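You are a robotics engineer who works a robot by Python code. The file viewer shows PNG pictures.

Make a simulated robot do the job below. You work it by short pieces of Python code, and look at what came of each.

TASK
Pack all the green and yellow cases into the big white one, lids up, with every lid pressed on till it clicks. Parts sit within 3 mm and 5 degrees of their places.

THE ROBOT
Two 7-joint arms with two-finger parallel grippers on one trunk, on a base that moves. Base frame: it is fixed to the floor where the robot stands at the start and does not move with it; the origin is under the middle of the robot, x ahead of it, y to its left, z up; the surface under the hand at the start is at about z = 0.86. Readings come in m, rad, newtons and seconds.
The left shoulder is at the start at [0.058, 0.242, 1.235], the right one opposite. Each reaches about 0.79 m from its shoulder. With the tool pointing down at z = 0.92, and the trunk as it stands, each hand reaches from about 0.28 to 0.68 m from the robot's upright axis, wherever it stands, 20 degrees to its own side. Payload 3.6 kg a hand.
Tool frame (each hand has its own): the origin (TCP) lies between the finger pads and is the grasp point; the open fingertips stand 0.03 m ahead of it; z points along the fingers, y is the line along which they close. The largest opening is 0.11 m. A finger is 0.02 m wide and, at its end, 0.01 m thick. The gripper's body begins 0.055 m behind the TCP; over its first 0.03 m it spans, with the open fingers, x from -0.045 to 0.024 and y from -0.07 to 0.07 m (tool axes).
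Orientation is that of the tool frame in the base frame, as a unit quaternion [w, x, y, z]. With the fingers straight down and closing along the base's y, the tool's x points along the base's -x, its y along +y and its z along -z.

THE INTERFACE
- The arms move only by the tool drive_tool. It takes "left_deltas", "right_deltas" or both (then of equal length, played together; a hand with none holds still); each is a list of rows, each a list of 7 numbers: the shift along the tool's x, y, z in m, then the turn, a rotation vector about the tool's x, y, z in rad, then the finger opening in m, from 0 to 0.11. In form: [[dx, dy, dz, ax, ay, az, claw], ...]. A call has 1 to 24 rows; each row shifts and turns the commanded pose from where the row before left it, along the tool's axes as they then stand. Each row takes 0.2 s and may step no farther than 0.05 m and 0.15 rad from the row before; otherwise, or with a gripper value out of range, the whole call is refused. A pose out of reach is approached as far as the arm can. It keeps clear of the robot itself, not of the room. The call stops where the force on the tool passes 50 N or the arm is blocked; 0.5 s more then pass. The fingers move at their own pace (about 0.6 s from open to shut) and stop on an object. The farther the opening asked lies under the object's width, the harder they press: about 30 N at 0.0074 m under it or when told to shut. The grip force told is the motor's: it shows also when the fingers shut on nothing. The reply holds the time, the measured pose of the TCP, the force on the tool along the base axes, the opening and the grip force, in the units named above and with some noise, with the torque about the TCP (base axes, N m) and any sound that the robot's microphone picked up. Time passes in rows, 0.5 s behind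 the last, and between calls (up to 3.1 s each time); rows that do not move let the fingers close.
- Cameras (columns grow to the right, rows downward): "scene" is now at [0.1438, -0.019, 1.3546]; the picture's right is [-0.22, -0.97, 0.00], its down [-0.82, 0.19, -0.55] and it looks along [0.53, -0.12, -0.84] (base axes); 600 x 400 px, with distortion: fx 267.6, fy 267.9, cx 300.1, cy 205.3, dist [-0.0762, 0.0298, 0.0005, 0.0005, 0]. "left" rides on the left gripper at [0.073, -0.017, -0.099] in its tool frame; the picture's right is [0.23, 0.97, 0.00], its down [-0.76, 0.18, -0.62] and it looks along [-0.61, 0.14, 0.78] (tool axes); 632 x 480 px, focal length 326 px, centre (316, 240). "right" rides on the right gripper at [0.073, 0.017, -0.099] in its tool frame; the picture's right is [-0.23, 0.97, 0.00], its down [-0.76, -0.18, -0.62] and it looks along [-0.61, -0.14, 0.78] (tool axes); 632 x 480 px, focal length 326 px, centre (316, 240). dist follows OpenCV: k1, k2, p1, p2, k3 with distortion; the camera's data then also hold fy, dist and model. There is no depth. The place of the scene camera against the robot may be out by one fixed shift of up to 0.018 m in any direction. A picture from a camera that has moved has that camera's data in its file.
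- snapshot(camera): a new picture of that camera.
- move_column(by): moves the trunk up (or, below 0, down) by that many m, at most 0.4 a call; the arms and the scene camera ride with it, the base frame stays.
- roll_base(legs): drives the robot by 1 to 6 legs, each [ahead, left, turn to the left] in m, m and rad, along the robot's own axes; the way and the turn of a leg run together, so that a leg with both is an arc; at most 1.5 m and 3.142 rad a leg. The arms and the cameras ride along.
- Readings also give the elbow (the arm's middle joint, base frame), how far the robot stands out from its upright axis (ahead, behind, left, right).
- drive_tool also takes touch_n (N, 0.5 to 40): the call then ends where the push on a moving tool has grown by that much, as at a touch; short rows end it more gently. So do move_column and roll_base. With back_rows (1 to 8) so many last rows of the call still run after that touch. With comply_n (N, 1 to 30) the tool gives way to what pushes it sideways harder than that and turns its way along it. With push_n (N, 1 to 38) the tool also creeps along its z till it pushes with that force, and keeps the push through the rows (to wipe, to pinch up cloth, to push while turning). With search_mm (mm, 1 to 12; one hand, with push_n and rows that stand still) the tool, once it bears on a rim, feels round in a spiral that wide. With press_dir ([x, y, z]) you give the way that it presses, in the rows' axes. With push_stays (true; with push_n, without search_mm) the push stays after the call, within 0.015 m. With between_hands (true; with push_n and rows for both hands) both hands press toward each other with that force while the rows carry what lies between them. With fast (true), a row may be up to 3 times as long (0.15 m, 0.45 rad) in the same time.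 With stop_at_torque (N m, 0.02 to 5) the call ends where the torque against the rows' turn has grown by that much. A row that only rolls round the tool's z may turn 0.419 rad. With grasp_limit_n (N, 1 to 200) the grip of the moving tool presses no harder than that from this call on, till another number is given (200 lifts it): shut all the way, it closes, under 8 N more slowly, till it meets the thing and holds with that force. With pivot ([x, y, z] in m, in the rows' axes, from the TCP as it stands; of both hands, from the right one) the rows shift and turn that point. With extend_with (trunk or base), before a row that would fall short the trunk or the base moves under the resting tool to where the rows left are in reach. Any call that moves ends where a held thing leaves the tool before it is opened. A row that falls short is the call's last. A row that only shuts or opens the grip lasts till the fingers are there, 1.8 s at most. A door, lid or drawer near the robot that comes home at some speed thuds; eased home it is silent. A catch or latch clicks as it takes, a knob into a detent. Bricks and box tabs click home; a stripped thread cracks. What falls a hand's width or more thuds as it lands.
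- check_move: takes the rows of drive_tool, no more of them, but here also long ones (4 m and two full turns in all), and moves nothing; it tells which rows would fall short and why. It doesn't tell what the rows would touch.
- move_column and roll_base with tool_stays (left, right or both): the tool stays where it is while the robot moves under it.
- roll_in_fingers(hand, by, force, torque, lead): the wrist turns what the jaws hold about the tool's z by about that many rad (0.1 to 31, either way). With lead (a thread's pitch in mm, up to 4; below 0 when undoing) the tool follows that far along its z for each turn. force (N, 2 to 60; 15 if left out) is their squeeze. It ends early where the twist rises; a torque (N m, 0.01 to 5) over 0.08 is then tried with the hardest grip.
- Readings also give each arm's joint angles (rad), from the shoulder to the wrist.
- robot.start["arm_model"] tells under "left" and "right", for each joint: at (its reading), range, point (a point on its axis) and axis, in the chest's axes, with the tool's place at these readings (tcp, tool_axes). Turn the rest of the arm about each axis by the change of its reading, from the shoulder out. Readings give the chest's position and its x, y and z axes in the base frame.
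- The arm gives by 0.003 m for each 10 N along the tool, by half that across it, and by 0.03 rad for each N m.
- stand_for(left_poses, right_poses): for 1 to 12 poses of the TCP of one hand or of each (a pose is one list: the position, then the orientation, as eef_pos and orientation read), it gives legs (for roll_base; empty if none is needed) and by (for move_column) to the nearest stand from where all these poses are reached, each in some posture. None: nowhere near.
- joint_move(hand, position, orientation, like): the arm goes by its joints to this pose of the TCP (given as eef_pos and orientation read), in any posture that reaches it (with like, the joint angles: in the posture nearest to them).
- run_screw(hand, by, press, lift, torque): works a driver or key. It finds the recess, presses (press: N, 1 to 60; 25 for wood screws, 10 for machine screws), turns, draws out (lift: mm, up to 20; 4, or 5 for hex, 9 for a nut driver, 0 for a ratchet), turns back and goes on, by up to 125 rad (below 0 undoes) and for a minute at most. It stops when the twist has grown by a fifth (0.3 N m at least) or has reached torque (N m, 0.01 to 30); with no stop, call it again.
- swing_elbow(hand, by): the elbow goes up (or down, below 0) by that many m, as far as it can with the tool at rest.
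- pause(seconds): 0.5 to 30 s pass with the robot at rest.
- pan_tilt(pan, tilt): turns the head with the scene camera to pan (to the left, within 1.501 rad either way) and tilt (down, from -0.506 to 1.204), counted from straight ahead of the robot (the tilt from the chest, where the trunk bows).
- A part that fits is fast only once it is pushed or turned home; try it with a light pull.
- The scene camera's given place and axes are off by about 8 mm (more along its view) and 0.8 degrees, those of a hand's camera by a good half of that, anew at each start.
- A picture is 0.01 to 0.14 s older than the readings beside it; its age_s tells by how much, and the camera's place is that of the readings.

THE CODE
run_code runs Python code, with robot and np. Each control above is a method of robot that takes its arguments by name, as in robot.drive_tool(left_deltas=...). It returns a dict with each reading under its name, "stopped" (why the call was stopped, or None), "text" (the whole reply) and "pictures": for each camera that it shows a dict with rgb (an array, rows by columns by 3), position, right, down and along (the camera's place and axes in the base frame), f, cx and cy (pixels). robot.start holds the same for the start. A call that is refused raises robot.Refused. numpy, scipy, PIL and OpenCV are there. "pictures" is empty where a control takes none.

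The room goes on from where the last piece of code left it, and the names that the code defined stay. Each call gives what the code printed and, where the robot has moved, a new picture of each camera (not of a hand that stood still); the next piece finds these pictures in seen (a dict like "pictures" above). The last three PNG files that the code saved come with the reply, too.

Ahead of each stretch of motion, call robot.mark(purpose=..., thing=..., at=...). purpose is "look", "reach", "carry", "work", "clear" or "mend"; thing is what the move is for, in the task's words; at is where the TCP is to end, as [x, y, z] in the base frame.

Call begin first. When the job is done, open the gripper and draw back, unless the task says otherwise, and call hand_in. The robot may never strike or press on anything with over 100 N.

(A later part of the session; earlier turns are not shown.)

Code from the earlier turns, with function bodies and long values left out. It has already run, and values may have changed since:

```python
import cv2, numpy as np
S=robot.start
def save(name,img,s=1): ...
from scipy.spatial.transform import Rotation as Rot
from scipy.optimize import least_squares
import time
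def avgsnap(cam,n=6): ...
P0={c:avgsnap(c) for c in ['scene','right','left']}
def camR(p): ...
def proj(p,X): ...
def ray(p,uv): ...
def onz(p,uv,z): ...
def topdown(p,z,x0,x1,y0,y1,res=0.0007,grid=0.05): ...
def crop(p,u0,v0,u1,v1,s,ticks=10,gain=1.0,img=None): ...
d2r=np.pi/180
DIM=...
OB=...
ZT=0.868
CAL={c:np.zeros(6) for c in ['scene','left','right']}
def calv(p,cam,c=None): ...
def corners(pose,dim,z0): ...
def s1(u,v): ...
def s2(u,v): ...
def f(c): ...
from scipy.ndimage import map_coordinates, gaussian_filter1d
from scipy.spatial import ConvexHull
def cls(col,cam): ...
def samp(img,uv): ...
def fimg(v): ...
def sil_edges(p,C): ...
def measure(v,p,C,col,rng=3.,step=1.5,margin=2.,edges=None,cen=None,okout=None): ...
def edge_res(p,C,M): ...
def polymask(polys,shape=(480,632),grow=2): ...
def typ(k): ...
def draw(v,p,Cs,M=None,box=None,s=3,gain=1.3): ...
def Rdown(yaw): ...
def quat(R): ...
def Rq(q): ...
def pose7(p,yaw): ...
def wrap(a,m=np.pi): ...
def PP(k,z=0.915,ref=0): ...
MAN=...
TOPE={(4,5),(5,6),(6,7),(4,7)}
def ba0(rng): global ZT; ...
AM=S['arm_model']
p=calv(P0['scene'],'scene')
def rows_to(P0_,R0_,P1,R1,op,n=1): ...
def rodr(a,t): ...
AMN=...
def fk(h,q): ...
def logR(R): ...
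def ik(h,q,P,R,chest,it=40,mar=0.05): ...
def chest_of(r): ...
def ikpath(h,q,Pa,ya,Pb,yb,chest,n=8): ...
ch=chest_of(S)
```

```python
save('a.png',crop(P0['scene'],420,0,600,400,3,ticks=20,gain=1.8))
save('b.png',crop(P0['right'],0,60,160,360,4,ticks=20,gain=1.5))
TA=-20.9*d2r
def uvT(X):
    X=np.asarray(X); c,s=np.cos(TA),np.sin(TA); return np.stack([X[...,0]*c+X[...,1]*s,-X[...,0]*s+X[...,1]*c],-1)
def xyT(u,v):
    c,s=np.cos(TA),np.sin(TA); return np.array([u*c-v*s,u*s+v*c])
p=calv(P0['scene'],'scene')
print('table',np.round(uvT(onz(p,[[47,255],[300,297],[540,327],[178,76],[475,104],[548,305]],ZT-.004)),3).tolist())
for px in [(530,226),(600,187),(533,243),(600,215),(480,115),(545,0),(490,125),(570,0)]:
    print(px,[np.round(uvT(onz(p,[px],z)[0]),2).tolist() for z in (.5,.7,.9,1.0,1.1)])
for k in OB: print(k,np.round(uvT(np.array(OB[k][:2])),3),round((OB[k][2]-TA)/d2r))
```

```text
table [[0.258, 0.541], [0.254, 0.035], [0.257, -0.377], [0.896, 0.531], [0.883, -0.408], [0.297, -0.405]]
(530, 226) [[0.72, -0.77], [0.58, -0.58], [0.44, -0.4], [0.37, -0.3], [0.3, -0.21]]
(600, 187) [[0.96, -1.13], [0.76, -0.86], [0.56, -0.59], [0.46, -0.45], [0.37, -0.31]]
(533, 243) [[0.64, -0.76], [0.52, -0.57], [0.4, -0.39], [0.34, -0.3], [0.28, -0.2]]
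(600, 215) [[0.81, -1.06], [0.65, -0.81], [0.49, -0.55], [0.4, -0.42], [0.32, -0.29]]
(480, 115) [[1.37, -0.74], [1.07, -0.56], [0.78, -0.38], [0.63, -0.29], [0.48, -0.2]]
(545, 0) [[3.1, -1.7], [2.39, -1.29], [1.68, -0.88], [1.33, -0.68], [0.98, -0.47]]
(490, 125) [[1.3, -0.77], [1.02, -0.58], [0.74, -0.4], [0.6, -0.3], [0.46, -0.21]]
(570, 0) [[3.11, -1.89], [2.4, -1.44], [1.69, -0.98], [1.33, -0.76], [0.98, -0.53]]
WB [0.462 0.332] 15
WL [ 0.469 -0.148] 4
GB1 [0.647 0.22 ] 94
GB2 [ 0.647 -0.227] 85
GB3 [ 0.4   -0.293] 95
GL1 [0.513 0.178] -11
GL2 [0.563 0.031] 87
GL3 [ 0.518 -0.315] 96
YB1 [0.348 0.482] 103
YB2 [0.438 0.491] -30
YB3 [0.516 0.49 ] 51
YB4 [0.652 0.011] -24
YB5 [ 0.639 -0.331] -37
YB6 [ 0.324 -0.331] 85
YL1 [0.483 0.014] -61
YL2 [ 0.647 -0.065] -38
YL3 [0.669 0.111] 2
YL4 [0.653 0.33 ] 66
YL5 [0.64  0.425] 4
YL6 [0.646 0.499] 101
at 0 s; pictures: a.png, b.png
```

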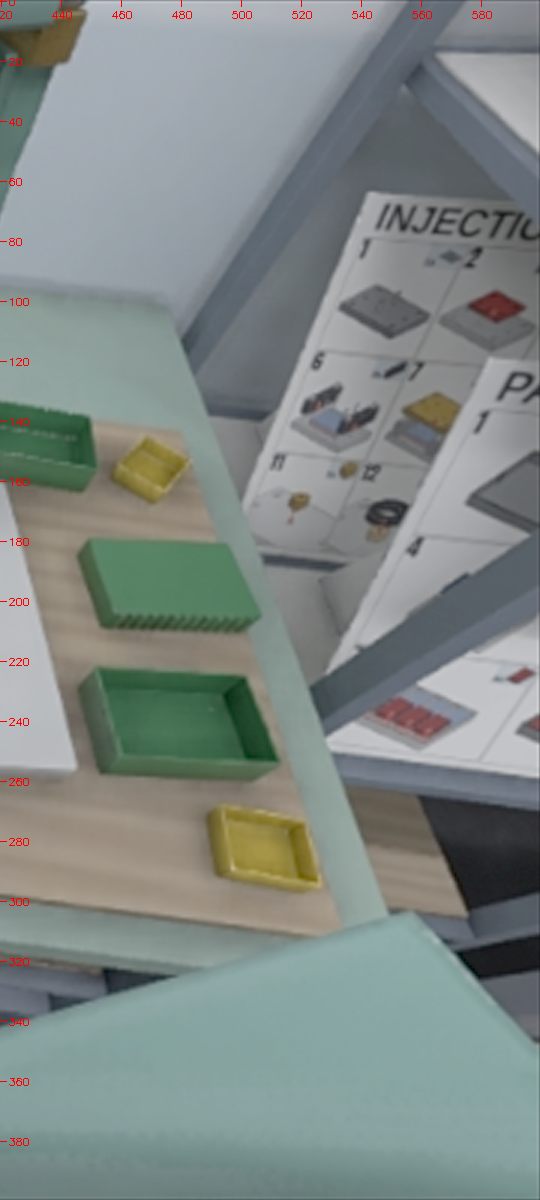

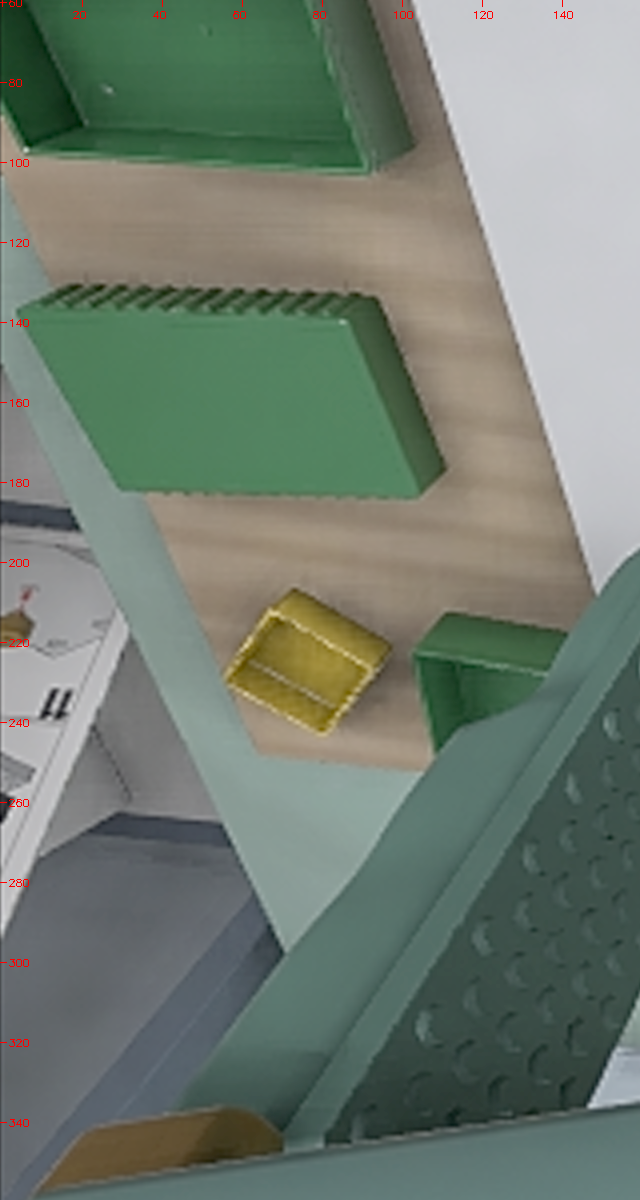

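```python
import re
for x in np.arange(0.63,0.79,0.01):
    r=robot.check_move(left_deltas=rows_to(S['left_eef_pos'],Rq(S['left_orientation']),[x,.24,.905],Rdown(np.pi/2),.08,2)); print(round(x,2),r['text'][:230])
```

```text
0.63 every row is in reach
0.64 every row is in reach
0.65 left hand would fall short: row 2 (row 2: the arm is stretched; short by 0.005 m and 0.017 rad; the last pose is in reach with the trunk moved by -0.15 m; with extend_with the robot looks for a place from which the rows are in rea
0.66 left hand would fall short: row 2 (row 2: the arm is stretched; short by 0.016 m and 0.052 rad; the last pose is in reach with the trunk moved by -0.15 m; with extend_with the robot looks for a place from which the rows are in rea
0.67 left hand would fall short: row 2 (row 2: the arm is stretched; short by 0.028 m and 0.087 rad; the last pose is in reach with the trunk moved by -0.15 m; with extend_with the robot looks for a place from which the rows are in rea
0.68 left hand would fall short: row 2 (row 2: the arm is stretched; short by 0.039 m and 0.122 rad; the last pose is in reach with the trunk moved by -0.2 m; with extend_with the robot looks for a place from which the rows are in reac
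0.69 left hand would fall short: row 2 (row 2: the arm is stretched; short by 0.05 m and 0.157 rad; the last pose is in reach with the trunk moved by -0.1 m; with extend_with the robot looks for a place from which the rows are in reach
0.7 left hand would fall short: row 2 (row 2: the arm is stretched; short by 0.061 m and 0.192 rad; the last pose is in reach with the trunk moved by -0.25 m; with extend_with the robot looks for a place from which the rows are in rea
0.71 left hand would fall short: row 2 (row 2: the arm is stretched; short by 0.073 m and 0.209 rad; the last pose is in reach with the trunk moved by -0.15 m; with extend_with the robot looks for a place from which the rows are in rea
0.72 left hand would fall short: row 2 (row 2: the arm is stretched; short by 0.083 m and 0.244 rad; the last pose is in reach with the trunk moved by -0.2 m; with extend_with the robot looks for a place from which the rows are in reac
0.73 left hand would fall short: row 2 (row 2: the arm is stretched; short by 0.094 m and 0.279 rad; the last pose is in reach with the trunk moved by -0.2 m; with extend_with the robot looks for a place from which the rows are in reac
0.74 left hand would fall short: row 2 (row 2: the arm is stretched; short by 0.105 m and 0.314 rad; the last pose is in reach with the trunk moved by -0.25 m; with extend_with the robot looks for a place from which the rows are in rea
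0.75 left hand would fall short: row 2 (row 2: the arm is stretched; short by 0.116 m and 0.332 rad; the last pose is in reach with the trunk moved by -0.3 m; with extend_with the robot looks for a place from which the rows are in reac
0.76 left hand would fall short: row 2 (row 2: the arm is stretched; short by 0.126 m and 0.367 rad; the last pose is in reach with the trunk moved by -0.35 m; with extend_with the robot looks for a place from which the rows are in rea
0.77 left hand would fall short: row 2 (row 2: the arm is stretched; short by 0.137 m and 0.384 rad; no clear posture reaches the last pose from here; it does with the base 0.1 m ahead and 0.0 to the left and the trunk moved by -0.15; 
0.78 left hand would fall short: row 2 (row 2: the arm is stretched; short by 0.149 m and 0.401 rad; no clear posture reaches the last pose from here; it does with the base 0.1 m ahead and 0.0 to the left and the trunk moved by -0.3; w
0.79 left hand would fall short: row 2 (row 2: the arm is stretched; short by 0.159 m and 0.419 rad; no clear posture reaches the last pose from here; it does with the base 0.1 m ahead and 0.0 to the left and the trunk moved by -0.3; w
at 0 s; pictures: scene
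```

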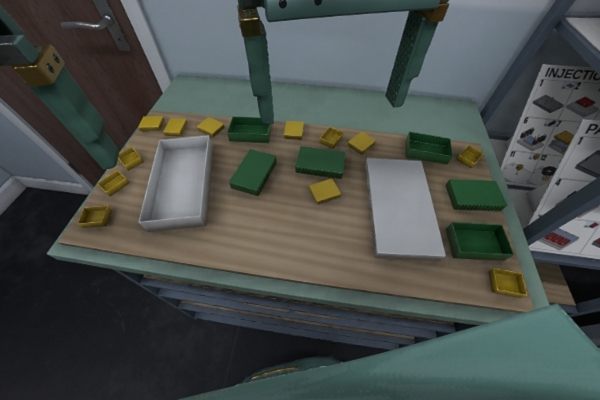

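```python
pl=calv(P0['left'],'left')
for px in [(558,187),(632,147),(632,250),(540,300)]:
    print(px,[np.round(onz(pl,[px],z)[0][:2],2).tolist() for z in (0,.3,.6,.9)])
save('a.png',crop(P0['left'],400,0,632,340,3,ticks=20,gain=1.8))
```

```text
(558, 187) [[0.7, 1.38], [0.59, 1.1], [0.49, 0.81], [0.39, 0.53]]
(632, 147) [[0.46, 1.56], [0.41, 1.24], [0.36, 0.91], [0.31, 0.58]]
(632, 250) [[0.94, 2.02], [0.78, 1.59], [0.62, 1.16], [0.46, 0.73]]
(540, 300) [[1.39, 1.8], [1.13, 1.42], [0.87, 1.04], [0.61, 0.66]]
at 0 s; pictures: a.png
```

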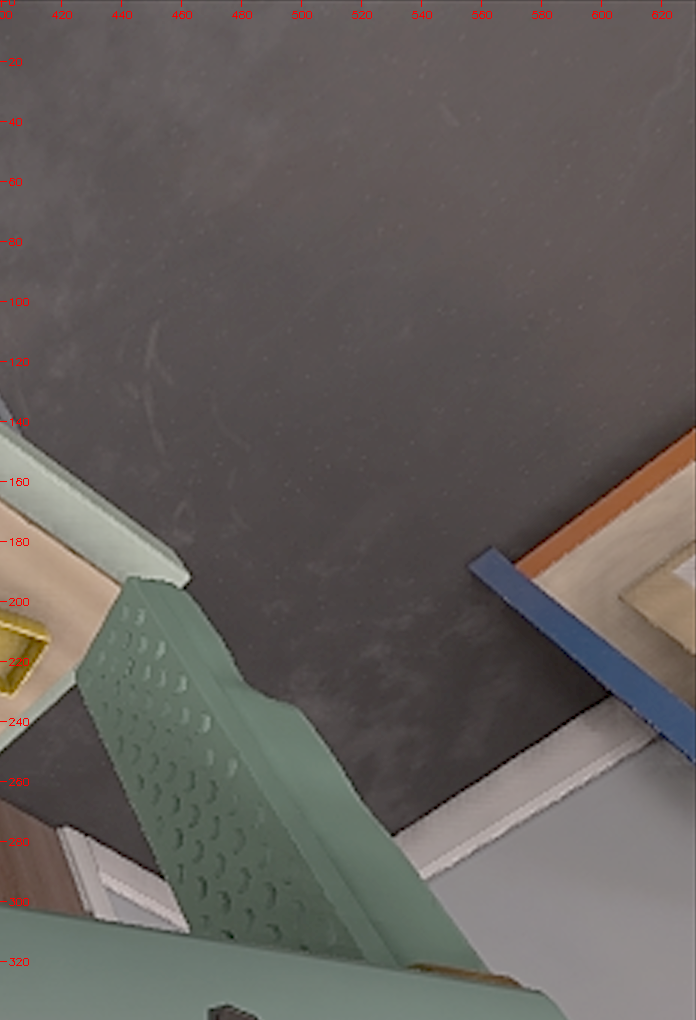

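```python
robot.mark(purpose='reach',thing='yellow lid',at=[0.456,-0.159,0.91])
r1=robot.roll_base(legs=[[0.069,0.187,0.0]])
print(r1['text'])
if r1['stopped'] is None:
    r2=robot.move_column(by=-0.15)
    print(r2['text'])
```

```text
t: 2.2
left_eef_pos: [0.3837, 0.3397, 1.2111]
left_orientation: [-0.001, -0.002, 1.0, 0.0]
left_contact_force: [0.0, 0.0, 0.3]
left_wrist_torque: [0.0, -0.01, 0.01]
left_opening: 0.11
left_finger_force: 0.0
left_joint angles: [2.122, 0.747, -1.426, 2.222, -1.761, 2.119, -2.328]
left_elbow: [0.3513, 0.6253, 1.3451]
right_eef_pos: [0.4, 0.0871, 1.2149]
right_orientation: [-0.001, 0.0, 1.0, 0.0]
right_contact_force: [0.2, -0.4, -0.5]
right_wrist_torque: [0.01, 0.0, -0.01]
right_opening: 0.1099
right_finger_force: 0.1
right_joint angles: [2.075, 0.571, -1.395, 2.094, -1.82, 2.142, -2.29]
right_elbow: [0.3793, -0.1988, 1.3495]
trunk travel left (down, up): [-0.35, 0.413]
robot x, y, heading: [0.0665, 0.1945, 0.003]
stands out: [0.398, 0.321, 0.497, 0.451]
chest position: [0.1065, 0.1904, 1.2359]
chest axes: [[0.9943, 0.0001, -0.1067], [0.0, 1.0, 0.0004], [0.1067, -0.0004, 0.9943]]
head pan, tilt: [-0.223, 0.99]
t: 4.5
left_eef_pos: [0.3828, 0.3413, 1.0604]
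left_orientation: [0.0, -0.002, 1.0, -0.001]
left_contact_force: [0.4, 0.7, -0.4]
left_wrist_torque: [-0.01, -0.03, -0.02]
left_opening: 0.11
left_finger_force: 0.1
left_joint angles: [2.22, 0.742, -1.262, 2.372, -1.693, 2.152, -2.155]
left_elbow: [0.4053, 0.622, 1.187]
right_eef_pos: [0.3998, 0.0883, 1.0655]
right_orientation: [0.001, -0.001, 1.0, -0.001]
right_contact_force: [-0.3, 0.2, -0.2]
right_wrist_torque: [0.03, -0.01, 0.01]
right_opening: 0.1099
right_finger_force: 0.0
right_joint angles: [2.265, 0.572, -1.346, 2.244, -1.689, 2.073, -2.098]
right_elbow: [0.4301, -0.1991, 1.2077]
trunk travel left (down, up): [-0.2, 0.563]
robot x, y, heading: [0.0664, 0.1944, 0.003]
stands out: [0.428, 0.321, 0.502, 0.452]
chest position: [0.1596, 0.1899, 1.0894]
chest axes: [[0.9683, 0.0, -0.2499], [0.0, 1.0, 0.0], [0.2499, 0.0001, 0.9683]]
head pan, tilt: [-0.223, 0.99]
at 5 s; pictures: scene, right, left
```

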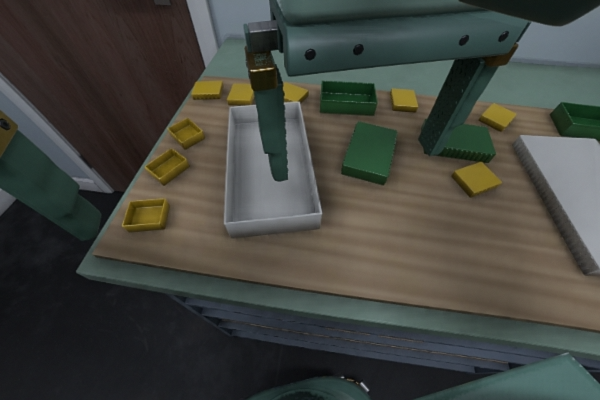

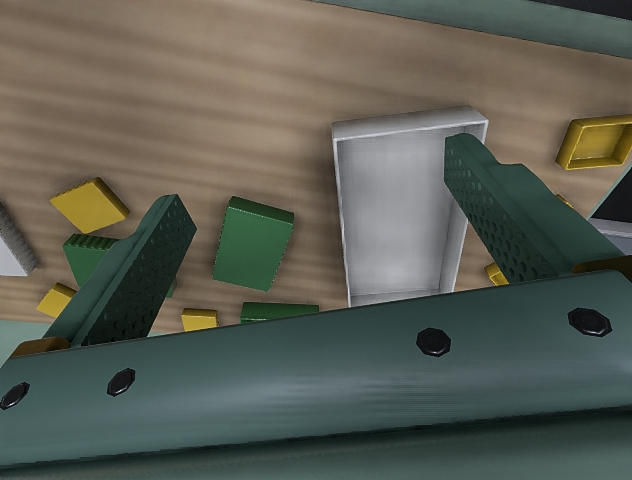

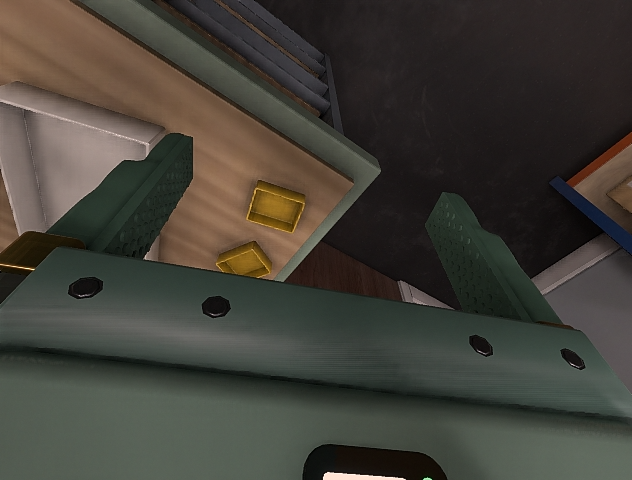

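```python
def grab(cam,n=3):
    ims=[]
    for i in range(n):
        p=robot.snapshot(camera=cam)['pictures'][cam]; ims.append(p['rgb'].astype(np.float32))
    q=dict(p); q['fl']=np.mean(ims,0); q['rgb']=np.clip(q['fl']+.5,0,255).astype(np.uint8); q['cam']=cam
    return q
P1={c:grab(c,4) for c in ['scene','right','left']}
for PP_,r in ((P0,S),(P1,r2)):
    for h in ('left','right'):
        R=Rq(r[h+'_orientation']); p=PP_[h]
        print(h,np.round(R.T@(p['position']-r[h+'_eef_pos']),4),np.round(R.T@camR(p),4).T.tolist(), p['position'], r[h+'_eef_pos'],r[h+'_orientation'])
        P,RR,_,_=fk(h,r[h+'_joint angles']); cp,cR=chest_of(r); print('   fk',np.round(cp+cR@P,4))
print(seen['right']['position'],P1['right']['position'],seen['scene']['position'],P1['scene']['position'])
save('a.png',np.hstack([crop(P1['right'],120,170,220,290,6,gain=1.6),crop(P1['right'],430,110,530,230,6,gain=1.6)]))
save('b.png',np.hstack([crop(P1['left'],120,110,220,230,6,gain=1.8),crop(P1['left'],410,170,510,290,6,gain=1.8)]))
```

```text
left [ 0.0728 -0.0175 -0.0978] [[0.2269, 0.9739, -0.0016], [-0.7618, 0.1765, -0.6234], [-0.6068, 0.1427, 0.7819]] [0.242  0.1324 1.3079] [0.3145, 0.15, 1.2099] [-0.001, -0.002, 1.0, -0.001]
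   fk [0.3141 0.1506 1.2107]
right [ 0.0716  0.017  -0.0981] [[-0.228, 0.9737, -0.0004], [-0.7611, -0.1784, -0.6237], [-0.6073, -0.1419, 0.7817]] [ 0.2601 -0.0863  1.3143] [0.3315, -0.1033, 1.2161] [-0.001, 0.0, 1.0, 0.0]
   fk [ 0.3319 -0.103   1.2152]
left [ 0.0709 -0.0176 -0.0989] [[0.2274, 0.9738, -0.0001], [-0.7615, 0.1778, -0.6233], [-0.6069, 0.1418, 0.782]] [0.312  0.3236 1.1593] [0.3828, 0.3413, 1.0604] [0.0, -0.002, 1.0, -0.001]
   fk [0.3832 0.34   1.0631]
right [ 0.0738  0.0163 -0.0994] [[-0.2281, 0.9736, -0.0011], [-0.7623, -0.1793, -0.6219], [-0.6057, -0.1411, 0.7831]] [0.3258 0.1047 1.1647] [0.3998, 0.0883, 1.0655] [0.001, -0.001, 1.0, -0.001]
   fk [0.4004 0.0873 1.067 ]
[0.3258 0.1047 1.1647] [0.3258 0.1047 1.1647] [0.2785 0.1713 1.202 ] [0.2785 0.1713 1.202 ]
at 5 s; pictures: a.png, b.png
```

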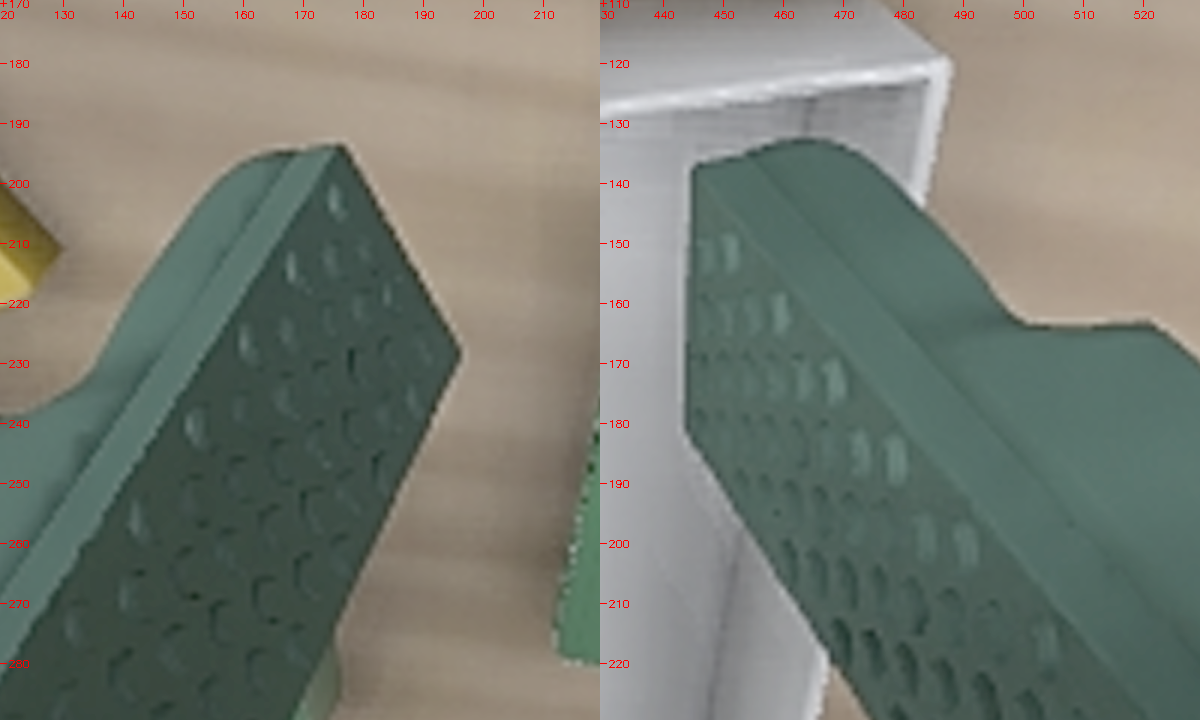

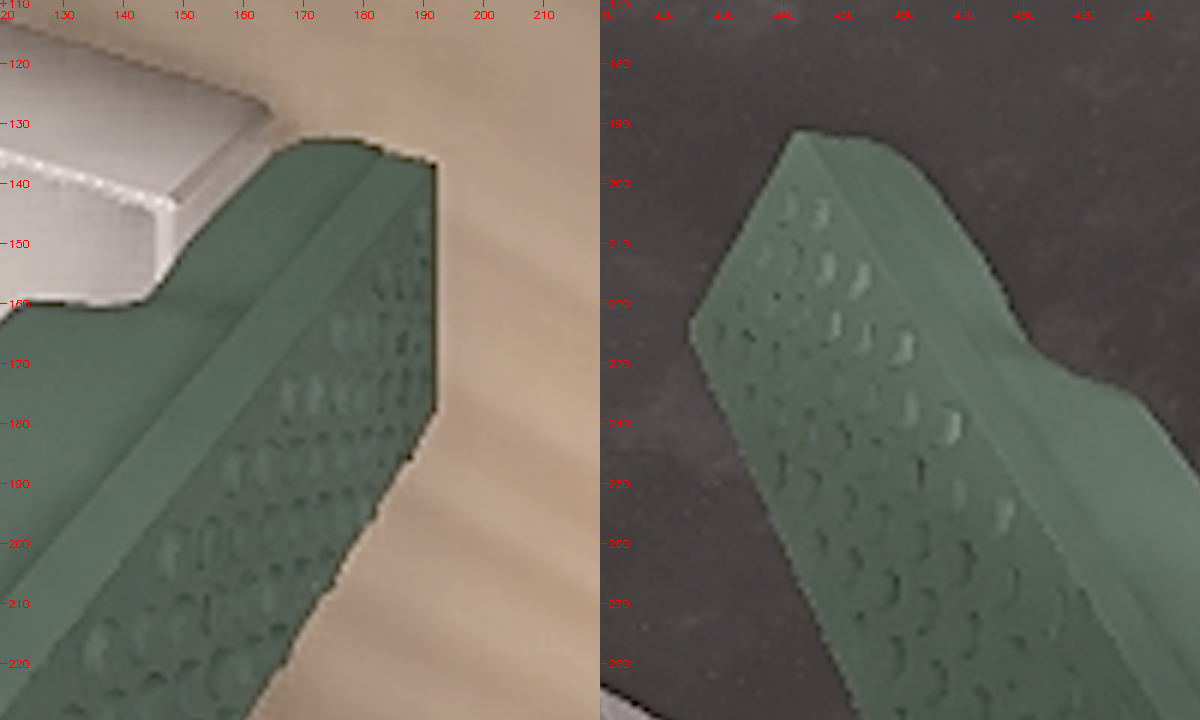

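```python
def ortho(R): u,s,vt=np.linalg.svd(R); return u@vt
NOM={'right':(ortho(np.array([[-.228,.9737,0],[-.7617,-.1786,-.6228],[-.6064,-.1418,.7824]]).T),np.array([.0727,.017,-.0988])),
     'left':(ortho(np.array([[.228,.9737,0],[-.7617,.1786,-.6228],[-.6064,.1418,.7824]]).T),np.array([.0727,-.017,-.0988]))}
def camT(h,c=None,P=np.zeros(3),R=np.eye(3)):
    c=CAL[h] if c is None else c
    R0,p0=NOM[h]; Rc=R@R0@rotv(c[:3]); 
    return dict(position=P+R@(p0+R0@c[3:6]),right=Rc[:,0],down=Rc[:,1],along=Rc[:,2],R=Rc,f=325.6,cx=316+PPO[0],cy=240+PPO[1])
PPO=[0,0]
def rotv(v):
    t=np.linalg.norm(v); return np.eye(3) if t<1e-12 else rodr(v/t,t)
_camR=camR
def camR(p): return p['R'] if 'R' in p else _camR(p)
def find_line(img,a,b,rng=3,margin=3,step=1.5,sig=.6,minc=3):
    a=np.array(a,float);b=np.array(b,float);L=np.linalg.norm(b-a);t=(b-a)/L;n=np.array([t[1],-t[0]])
    ss=np.arange(margin,L-margin,step); ds=np.arange(-rng-2,rng+2.01,.25)
    pts=a+ss[:,None,None]*t+ds[None,:,None]*n
    pr=(samp(img,pts)+samp(img,pts+.7*t)+samp(img,pts-.7*t))/3
    g=np.linalg.norm(gaussian_filter1d(pr,sig*4,axis=1,order=1)*4,axis=2); out=[]
    for k in range(len(ss)):
        q=8+int(np.argmax(g[k,8:-8]))
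        if q in(8,len(ds)-9) or g[k,q]<minc: continue
        den=g[k,q-1]-2*g[k,q]+g[k,q+1]; out.append(pts[k,q]+.25*n*.5*(g[k,q-1]-g[k,q+1])/den)
    return np.array(out)
def fitl(P):
    P=np.array(P); w=np.ones(len(P),bool)
    for _ in range(4):
        c=P[w].mean(0); n=np.linalg.svd(P[w]-c)[2][1]; r=(P-c)@n; w=np.abs(r)<max(.25,2*np.std(r[w]))
    return P[w],np.std(r[w])
FL={'right':[(-1,'tip',(177,193.5),(196.5,228.5)),(-1,'far',(196.5,228.5),(150,328)),(-1,'near',(176,195),(95,325)),(1,'tip',(444.5,137),(443.5,181.5)),(1,'far',(443.5,181.5),(505,280)),(1,'near',(446,139),(555,268))],
    'left':[(-1,'tip',(192.5,136.5),(192.5,178)),(-1,'far',(192.5,178),(146,258)),(-1,'near',(191,138),(100,250)),(1,'tip',(442,191),(424,224.5)),(1,'far',(424,224.5),(463,305)),(1,'near',(443,192),(515,312))]}
FO={}
for h,n in (('right','a.png'),('left','b.png')):
    o=crop(P1[h],60,110,600,350,3,gain=1.7); FO[h]=[]
    for s,k,a,b in FL[h]:
        pts=np.concatenate([find_line(fimg(V[h]),a,b,rng=3,minc=1.5) for V in (P0,P1)]); pts,sd=fitl(pts); print(h,s,k,len(pts),round(sd,2)); FO[h].append((s,k,pts))
        for e in pts: cv2.circle(o,(int((e[0]-60+.5)*3),int((e[1]-110+.5)*3)),1,(255,0,0),-1)
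    save(n,o)
def linres(p,A,B,pts):
    uv=proj(p,np.array([A,B])); t=uv[1]-uv[0]; t/=np.linalg.norm(t); d=pts-uv[0]; return d[:,0]*t[1]-d[:,1]*t[0]
def fing_res(h,c,w,op=.11,useNear=True):
    p=camT(h,c); r=[]
    for s,k,pts in FO[h]:
        y=s*op/2
        A,B={'tip':([w/2,y,.03],[-w/2,y,.03]),'far':([-w/2,y,.03],[-w/2,y,0]),'near':([w/2,y,.03],[w/2,y,0])}[k]
        r.append(linres(p,A,B,pts)*(4/np.sqrt(len(pts)))*(1 if k!='near' else .5))
    return np.concatenate(r)
for h in FO:
    r=least_squares(lambda x:np.r_[fing_res(h,x[:6],x[6]),x[:3]/.005*.3,x[3:6]/.003*.3],np.r_[np.zeros(6),.02],x_scale=.001)
    print(h,np.round(r.x,4),np.sqrt(np.mean(r.fun**2)),np.round(CAL[h],4))
```

```text
right -1 tip 46 0.06
right -1 far 138 0.08
right -1 near 172 0.11
right 1 tip 50 0.11
right 1 far 142 0.09
right 1 near 169 0.16
left -1 tip 44 0.01
left -1 far 90 0.12
left -1 near 162 0.12
left 1 tip 44 0.1
left 1 far 92 0.1
left 1 near 131 0.26
right [-0.0046  0.0102 -0.0043  0.0018 -0.0003  0.011   0.0192] 0.06080177159766058 [-0.0039  0.0034  0.0003  0.0005 -0.002   0.0031]
left [ 0.0022  0.0055  0.0001 -0.0023  0.0032  0.0021  0.0194] 0.050072471417778784 [ 0.0051  0.002   0.0054 -0.0002  0.0051 -0.0076]
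at 5 s; pictures: a.png, b.png
```

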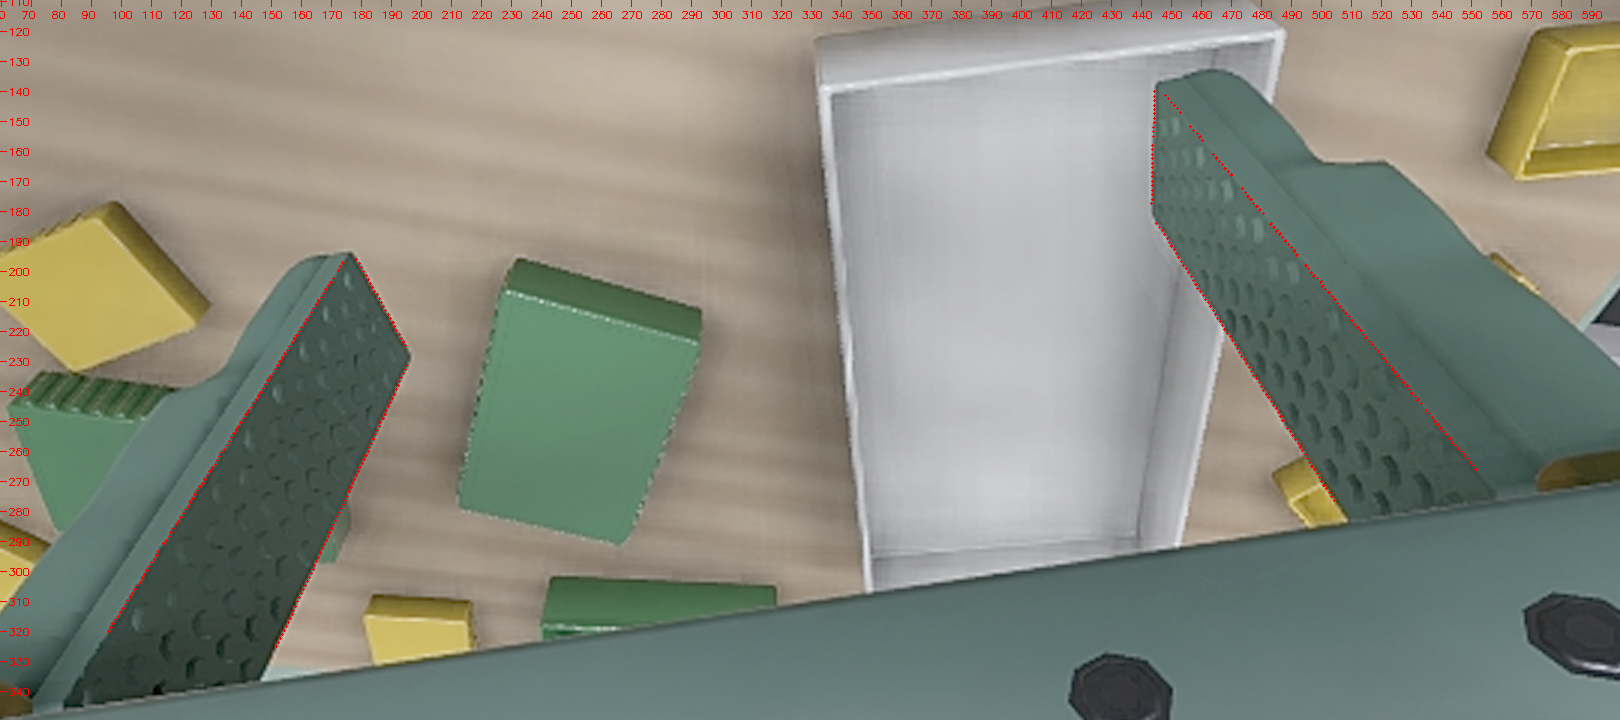

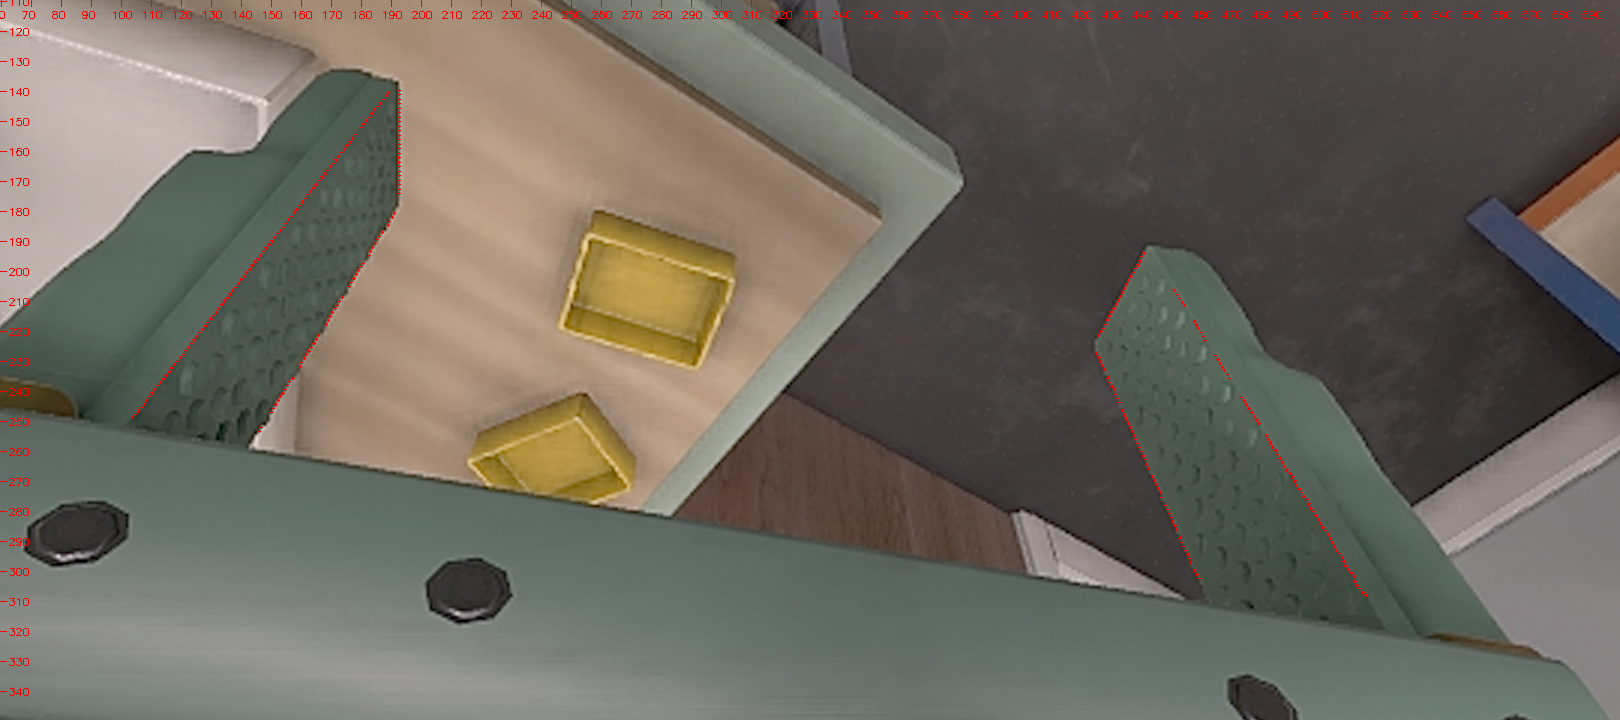

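```python
CAL['right']=np.array([-0.0046,0.0102,-0.0043,0.0018,-0.0003,0.011]); CAL['left']=np.array([0.0022,0.0055,0.0001,-0.0023,0.0032,0.0021])
p=camT('right')
for px in [(444.5,137),(455,134.5),(465,132.6),(475,137),(486,147),(498,162),(521,163),(545,185),(560,199),(590,222),(632,250)]:
    d=ray(p,[px])[0]; print(px,np.round((p['position']+d*(0.0096-p['position'][0])/d[0])*1000,1))
def toolpose(r,h,p=None):
    P=np.array(r[h+'_eef_pos'],float); R=Rq(r[h+'_orientation'])
    if p is not None:
        R2=_camR(p)@NOM[h][0].T; R=R@rotv(.5*logR(R.T@R2)); P=(P+np.array(p['position'])-R@NOM[h][1])/2
    return P,R
BODY={'right':np.array([[0,360],[145,337],[508,283],[632,266],[632,480],[0,480]]),'left':np.array([[0,238],[60,246],[145,260],[465,308],[560,321],[632,335],[632,480],[0,480]])}
def gripmask(h,op,grow=3):
    p=camT(h); polys=[BODY[h]]
    for s in(-1,1):
        for prof in ([(0,.03),(.007,.03),(.0105,.026),(.0105,.008),(0,.008)],[(0,.016),(.012,.013),(.019,.008),(.024,-.02),(.024,-.04),(0,-.04)],[(0,-.018),(.03,-.018),(.03,-.045),(0,-.045)]):
            X=np.array([[x,s*(op/2+a),z] for a,z in prof for x in(-.0098,.0098)])
            uv=proj(p,X); polys.append(uv[ConvexHull(uv).vertices])
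    return polymask(polys,grow=grow)
def mkview(v,r,st):
    h=v['cam']; v['st']=st
    if h!='scene':
        v['P'],v['Rt']=toolpose(r,h,v); v['op']=r[h+'_opening']; v['mask']=gripmask(h,v['op'])
    return v
for c in P0: mkview(P0[c],S,0)
for c in P1: mkview(P1[c],r2,1)
P1['scene']['mask']=polymask([np.array([[245,20],[245,90],[272,182],[290,182],[285,80],[455,60],[418,140],[430,158],[490,90],[540,20],[600,0],[270,0]]),np.array([[0,110],[100,215],[95,242],[0,200]])],(400,600))
for h,n in (('right','a.png'),('left','b.png')):
    o=P1[h]['rgb'].copy(); o[P1[h]['mask']]=o[P1[h]['mask']]//2+np.array([100,0,0],np.uint8); save(n,o,1.5)
```

```text
(444.5, 137) [ 9.6 55.  29.8]
(455, 134.5) [ 9.6 58.9 30. ]
(465, 132.6) [ 9.6 62.5 29.9]
(475, 137) [ 9.6 64.1 24.6]
(486, 147) [ 9.6 64.3 15.5]
(498, 162) [ 9.6 63.5  4.4]
(521, 163) [ 9.6 68.8  1.2]
(545, 185) [  9.6  68.7 -12.2]
(560, 199) [  9.6  68.5 -19.4]
(590, 222) [  9.6  69.3 -29.6]
(632, 250) [  9.6  70.9 -39.9]
at 5 s; pictures: a.png, b.png
```

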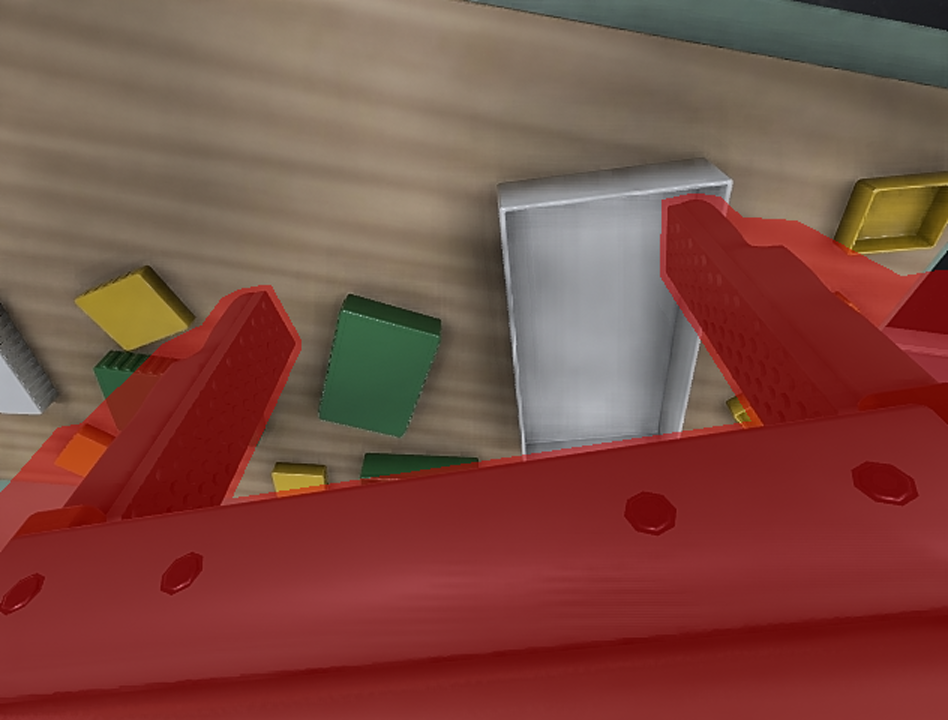

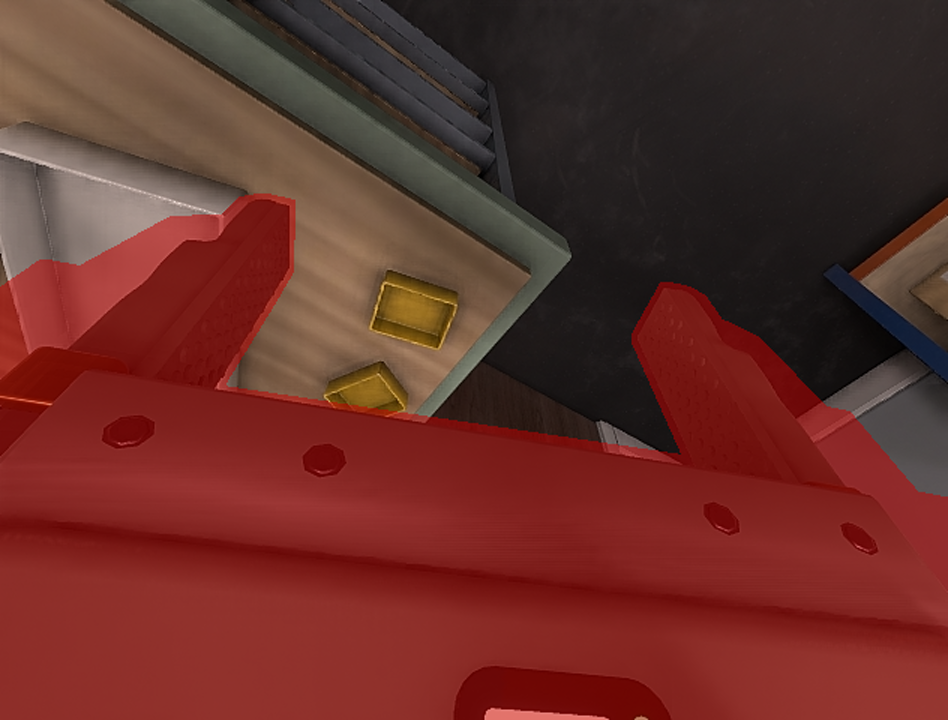

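```python
def gripmask(h,op,grow=3):
    p=camT(h); polys=[BODY[h]]
    for s in(-1,1):
        for prof in ([(0,.03),(.0078,.03),(.0095,.026),(.0095,.0),(0,.0)],[(0,.006),(.009,.005),(.0142,.001),(.0142,-.025),(.017,-.04),(0,-.04)],[(0,-.033),(.024,-.033),(.024,-.05),(0,-.05)]):
            X=np.array([[x,s*(op/2+a),z] for a,z in prof for x in(-.0098,.0098)])
            uv=proj(p,X); polys.append(uv[ConvexHull(uv).vertices])
    return polymask(polys,grow=grow)
for V in (P0,P1):
    for h in('left','right'): V[h]['mask']=gripmask(h,.11)
STN={0:np.zeros(3),1:np.zeros(3)}; CUR=1   # world = readings of station 1
def viewcam(v,d=None,cal=None,stn=None):
    h=v['cam']; d=v.setdefault('d',np.zeros(6)) if d is None else d
    if h=='scene':
        R=_camR(v); c=CAL['scene']; p=dict(position=v['position']+R@c[3:6]+d[3:],R=rotv(d[:3])@R@rotv(c[:3]),f=v['f'],fy=v['fy'],cx=v['cx'],cy=v['cy'],dist=v['dist'])
    else: p=camT(h,None if cal is None else cal[h],v['P']+d[3:],rotv(d[:3])@v['Rt'])
    s=(STN if stn is None else stn)[v['st']]
    if np.any(s):
        Rz=rodr([0,0,1],s[2]); p['position']=Rz@p['position']+[s[0],s[1],0]; p['R']=Rz@p['R']
    p['along']=p['R'][:,2]
    return p
def compress(M):
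    "each edge -> two points on its fitted line"
    M=np.array(M); out=[]
    for i,j in {(int(a),int(b)) for a,b in M[:,:2]}:
        m=M[(M[:,0]==i)&(M[:,1]==j)]
        if len(m)<4: continue
        P=m[:,2:4]; w=np.ones(len(P),bool)
        for _ in range(4):
            c=P[w].mean(0); vt=np.linalg.svd(P[w]-c)[2]; r=(P-c)@vt[1]; w=np.abs(r)<max(.3,1.8*np.std(r[w]))
            if w.sum()<3: break
        if w.sum()<4: continue
        s=np.std((P[w]-c)@vt[0]); n=w.sum(); sd=np.sqrt(.15**2+(np.std(r[w])**2+.05)/n*3+(.5*np.std(r[w]))**2)/m[w,4].mean()
        for k in(-1,1): out.append((i,j,*(c+k*s*vt[0]),1/sd/1.41))
    return out
def occl_mask(v,p,k,objs):
    "pixels covered by other parts that stand in front"
    base=v['mask'].copy(); dk=np.linalg.norm(objs[k].mean(0)-p['position']); polys=[]
    for k2,C in objs.items():
        if k2==k or ((C-p['position'])@p['along']).min()<.02: continue
        if np.linalg.norm(C.mean(0)-p['position'])<dk+.03 or k2[0]==k[0]:
            uv=proj(p,C)
            if np.abs(uv).max()<3000: polys.append(uv[ConvexHull(uv).vertices])
    return base|polymask(polys,base.shape,1) if polys else base
def worldobjs(keys=None): return {k:corners(OB[k],DIM[typ(k)],ZT) for k in (keys or OB)}
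def observe(v,rng=2.,keys=None):
    p=viewcam(v); objs=worldobjs(v.setdefault('keys',list(OB))); out={}; H,W=v['rgb'].shape[:2]
    for k in (keys or v['keys']):
        C=objs[k]
        if ((C-p['position'])@p['along']).min()<.03: continue
        uv=proj(p,C)
        if uv[:,0].max()<0 or uv[:,0].min()>W or uv[:,1].max()<0 or uv[:,1].min()>H: continue
        v2=dict(v); v2['mask']=occl_mask(v,p,k,objs); v2['fl']=fimg(v)
        M=measure(v2,p,C,k[0],rng=rng,edges=TOPE if k[0]=='W' else None)
        if len(M)>4:
            c=compress(M)
            if c: out[k]=(np.array(M),np.array(c))
    v['obs']=out; return out
LOC=np.array([[1,1,0],[-1,1,0],[-1,-1,0],[1,-1,0],[1,1,2],[-1,1,2],[-1,-1,2],[1,-1,2]])/2
def BA(views,rng=2.,man=(),freeDIM=True,freeHE=True,verbose=True):
    global ZT
    for v in views: observe(v,rng)
    ks=list(OB); ts=list(DIM); ti=np.array([ts.index(typ(k)) for k in ks]); sts=[s for s in STN if s!=CUR]
    E=[np.concatenate([np.c_[np.full(len(c),ks.index(k)),c] for k,(M,c) in v['obs'].items()]) if v['obs'] else np.zeros((0,6)) for v in views]
    x0=np.r_[np.ravel([OB[k] for k in ks]),np.ravel([DIM[t] for t in ts]),CAL['left'],CAL['right'],ZT,FW[0],np.ravel([STN[s] for s in sts]),np.ravel([v['d'] for v in views])]
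    no=3*len(ks); nd=3*len(ts)
    def un(x):
        o=x[:no].reshape(-1,3); d=x[no:no+nd].reshape(-1,3); x=x[no+nd:]
        st=dict(zip(sts,x[14:14+3*len(sts)].reshape(-1,3))); st[CUR]=np.zeros(3)
        return o,d,{'left':x[:6],'right':x[6:12]},x[12],x[13],st,x[14+3*len(sts):].reshape(-1,6)
    def f(x):
        o,d,ca,z,w,st,dd=un(x); l=LOC[None]*d[ti][:,None,:]; c,s=np.cos(o[:,2:3]),np.sin(o[:,2:3])
        C=np.stack([o[:,0:1]+c*l[...,0]-s*l[...,1],o[:,1:2]+s*l[...,0]+c*l[...,1],z+l[...,2]],-1); r=[];pr=[]
        for v,e,dv in zip(views,E,dd):
            p=viewcam(v,dv,ca,st); oi=e[:,0].astype(int)
            a=proj(p,C[oi,e[:,1].astype(int)]); b=proj(p,C[oi,e[:,2].astype(int)]); t=b-a; t/=np.linalg.norm(t,axis=1)[:,None]; q=e[:,3:5]-a
            r.append((q[:,0]*t[:,1]-q[:,1]*t[:,0])*e[:,5]*(.6 if v['cam']=='scene' else 1))
            for vv,k,m in man:
                if vv is v: r.append((proj(p,C[ks.index(k)][list(m)])-np.array(list(m.values()))).ravel()/.6)
            pr.append(dv/(np.array([.01]*3+[.01]*3) if v['cam']=='scene' else np.array([.002]*3+[.0008]*3)))
        for h in ca: pr+=[fing_res(h,ca[h],w)*1.5,ca[h]/np.array([.006]*3+[.004,.004,.008])]
        pr+=[st[s]/.005 for s in sts]+[(x[:no]-x0[:no])/.05]
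        if not freeDIM: pr.append((x[no:no+nd]-x0[no:no+nd])/1e-5)
        if not freeHE: pr.append((x[no+nd:no+nd+12]-x0[no+nd:no+nd+12])/1e-5)
        r=np.concatenate(r); r=r/(1+(r/1.5)**2)**.25
        return np.r_[r,np.concatenate(pr)]
    r=least_squares(f,x0,x_scale=.001,max_nfev=15,method='lm' if False else 'trf')
    o,d,ca,ZT,FW[0],st,dd=un(r.x)
    for k,a in zip(ks,o): OB[k]=list(a)
    for k,a in zip(ts,d): DIM[k]=list(a)
    CAL.update(ca); STN.update(st)
    for v,a in zip(views,dd): v['d']=a
    if verbose: print('rms %.2f n %d ZT %.4f'%(np.sqrt(np.mean(r.fun**2)),len(r.fun),ZT))
    return r
FW=[.0193]
def report(views):
    print({k:np.round(np.array(v)*1000,1).tolist() for k,v in DIM.items()}); print({k:np.round(v*1000,1).tolist() for k,v in CAL.items()},FW,{k:np.round(v*1000,1).tolist() for k,v in STN.items()})
    for v in views: print(v['cam'],np.round(v['d']*1000,1))
def showv(v,name,box=None,s=2.4):
    save(name,draw(v,viewcam(v),list(worldobjs(v['keys']).values()),[M for M,c in v['obs'].values()],box or (0,0,v['rgb'].shape[1],340),s))
VIEWS=[P0[c] for c in P0]+[P1[c] for c in P1]
MANV=[(P0[c],k,m) for c,k,m in MAN]
t0=time.time()
for rng in (9,6,3,2): BA(VIEWS,rng,MANV)
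print(time.time()-t0); report(VIEWS)
for k in OB: print(k,np.round(OB[k][:2],4),round(OB[k][2]/d2r,1))
showv(P1['scene'],'a.png');showv(P1['right'],'b.png');showv(P1['left'],'c.png')
```

```text
rms 0.33 n 1943 ZT 0.8689
rms 0.33 n 1947 ZT 0.8688
rms 0.35 n 1953 ZT 0.8687
rms 0.33 n 1947 ZT 0.8686
31.83670973777771
{'WB': [227.6, 119.1, 37.5], 'WL': [235.4, 126.2, 20.8], 'GB': [100.2, 62.7, 27.1], 'GL': [106.0, 66.5, 20.9], 'YB': [49.9, 39.5, 15.3], 'YL': [54.1, 44.5, 13.2]}
{'scene': [8.9, 2.3, -0.9, 13.6, 18.5, 5.1], 'left': [2.4, 2.9, 1.0, -1.9, 3.2, 2.1], 'right': [-4.9, 6.6, -3.1, 2.3, -0.3, 11.1]} [np.float64(0.019299617201482606)] {0: [-0.4, 1.3, -0.6], 1: [0.0, 0.0, 0.0]}
scene [-0.5 -0.3  4.7  7.1 -0.5 -5.4]
right [-1.2 -0.1 -0.   0.   0.5 -0.4]
left [ 0.4  0.  -0.5 -0.1 -0.4  1.5]
scene [ 0.2 -1.3  3.9  6.9  0.5 -6.1]
right [ 0.8 -0.1 -0.3  0.4  0.2 -0.6]
left [-0.3 -0.1 -0.4 -0.4 -0.3 -0.4]
WB [0.552  0.1454] -5.6
WL [ 0.3908 -0.3007] -16.3
GB1 [ 0.6846 -0.0228] 73.0
GB2 [ 0.5283 -0.4369] 64.5
GB3 [ 0.2766 -0.4112] 74.2
GL1 [ 0.5455 -0.0145] -31.7
GL2 [ 0.5408 -0.1684] 66.9
GL3 [ 0.3778 -0.4736] 75.9
YB1 [0.4994 0.3244] 82.5
YB2 [0.5852 0.3011] -51.1
YB3 [0.657  0.2738] 30.8
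YB4 [ 0.6161 -0.218 ] -45.3
YB5 [ 0.4849 -0.5311] -58.4
YB6 [ 0.1923 -0.4205] 64.3
YL1 [ 0.4602 -0.1561] -81.1
YL2 [ 0.585  -0.2868] -58.9
YL3 [ 0.6666 -0.1318] -18.3
YL4 [0.7284 0.0773] 45.4
YL5 [0.75   0.1702] -17.1
YL6 [0.7821 0.237 ] 78.1
at 5 s; pictures: a.png, b.png, c.png
```

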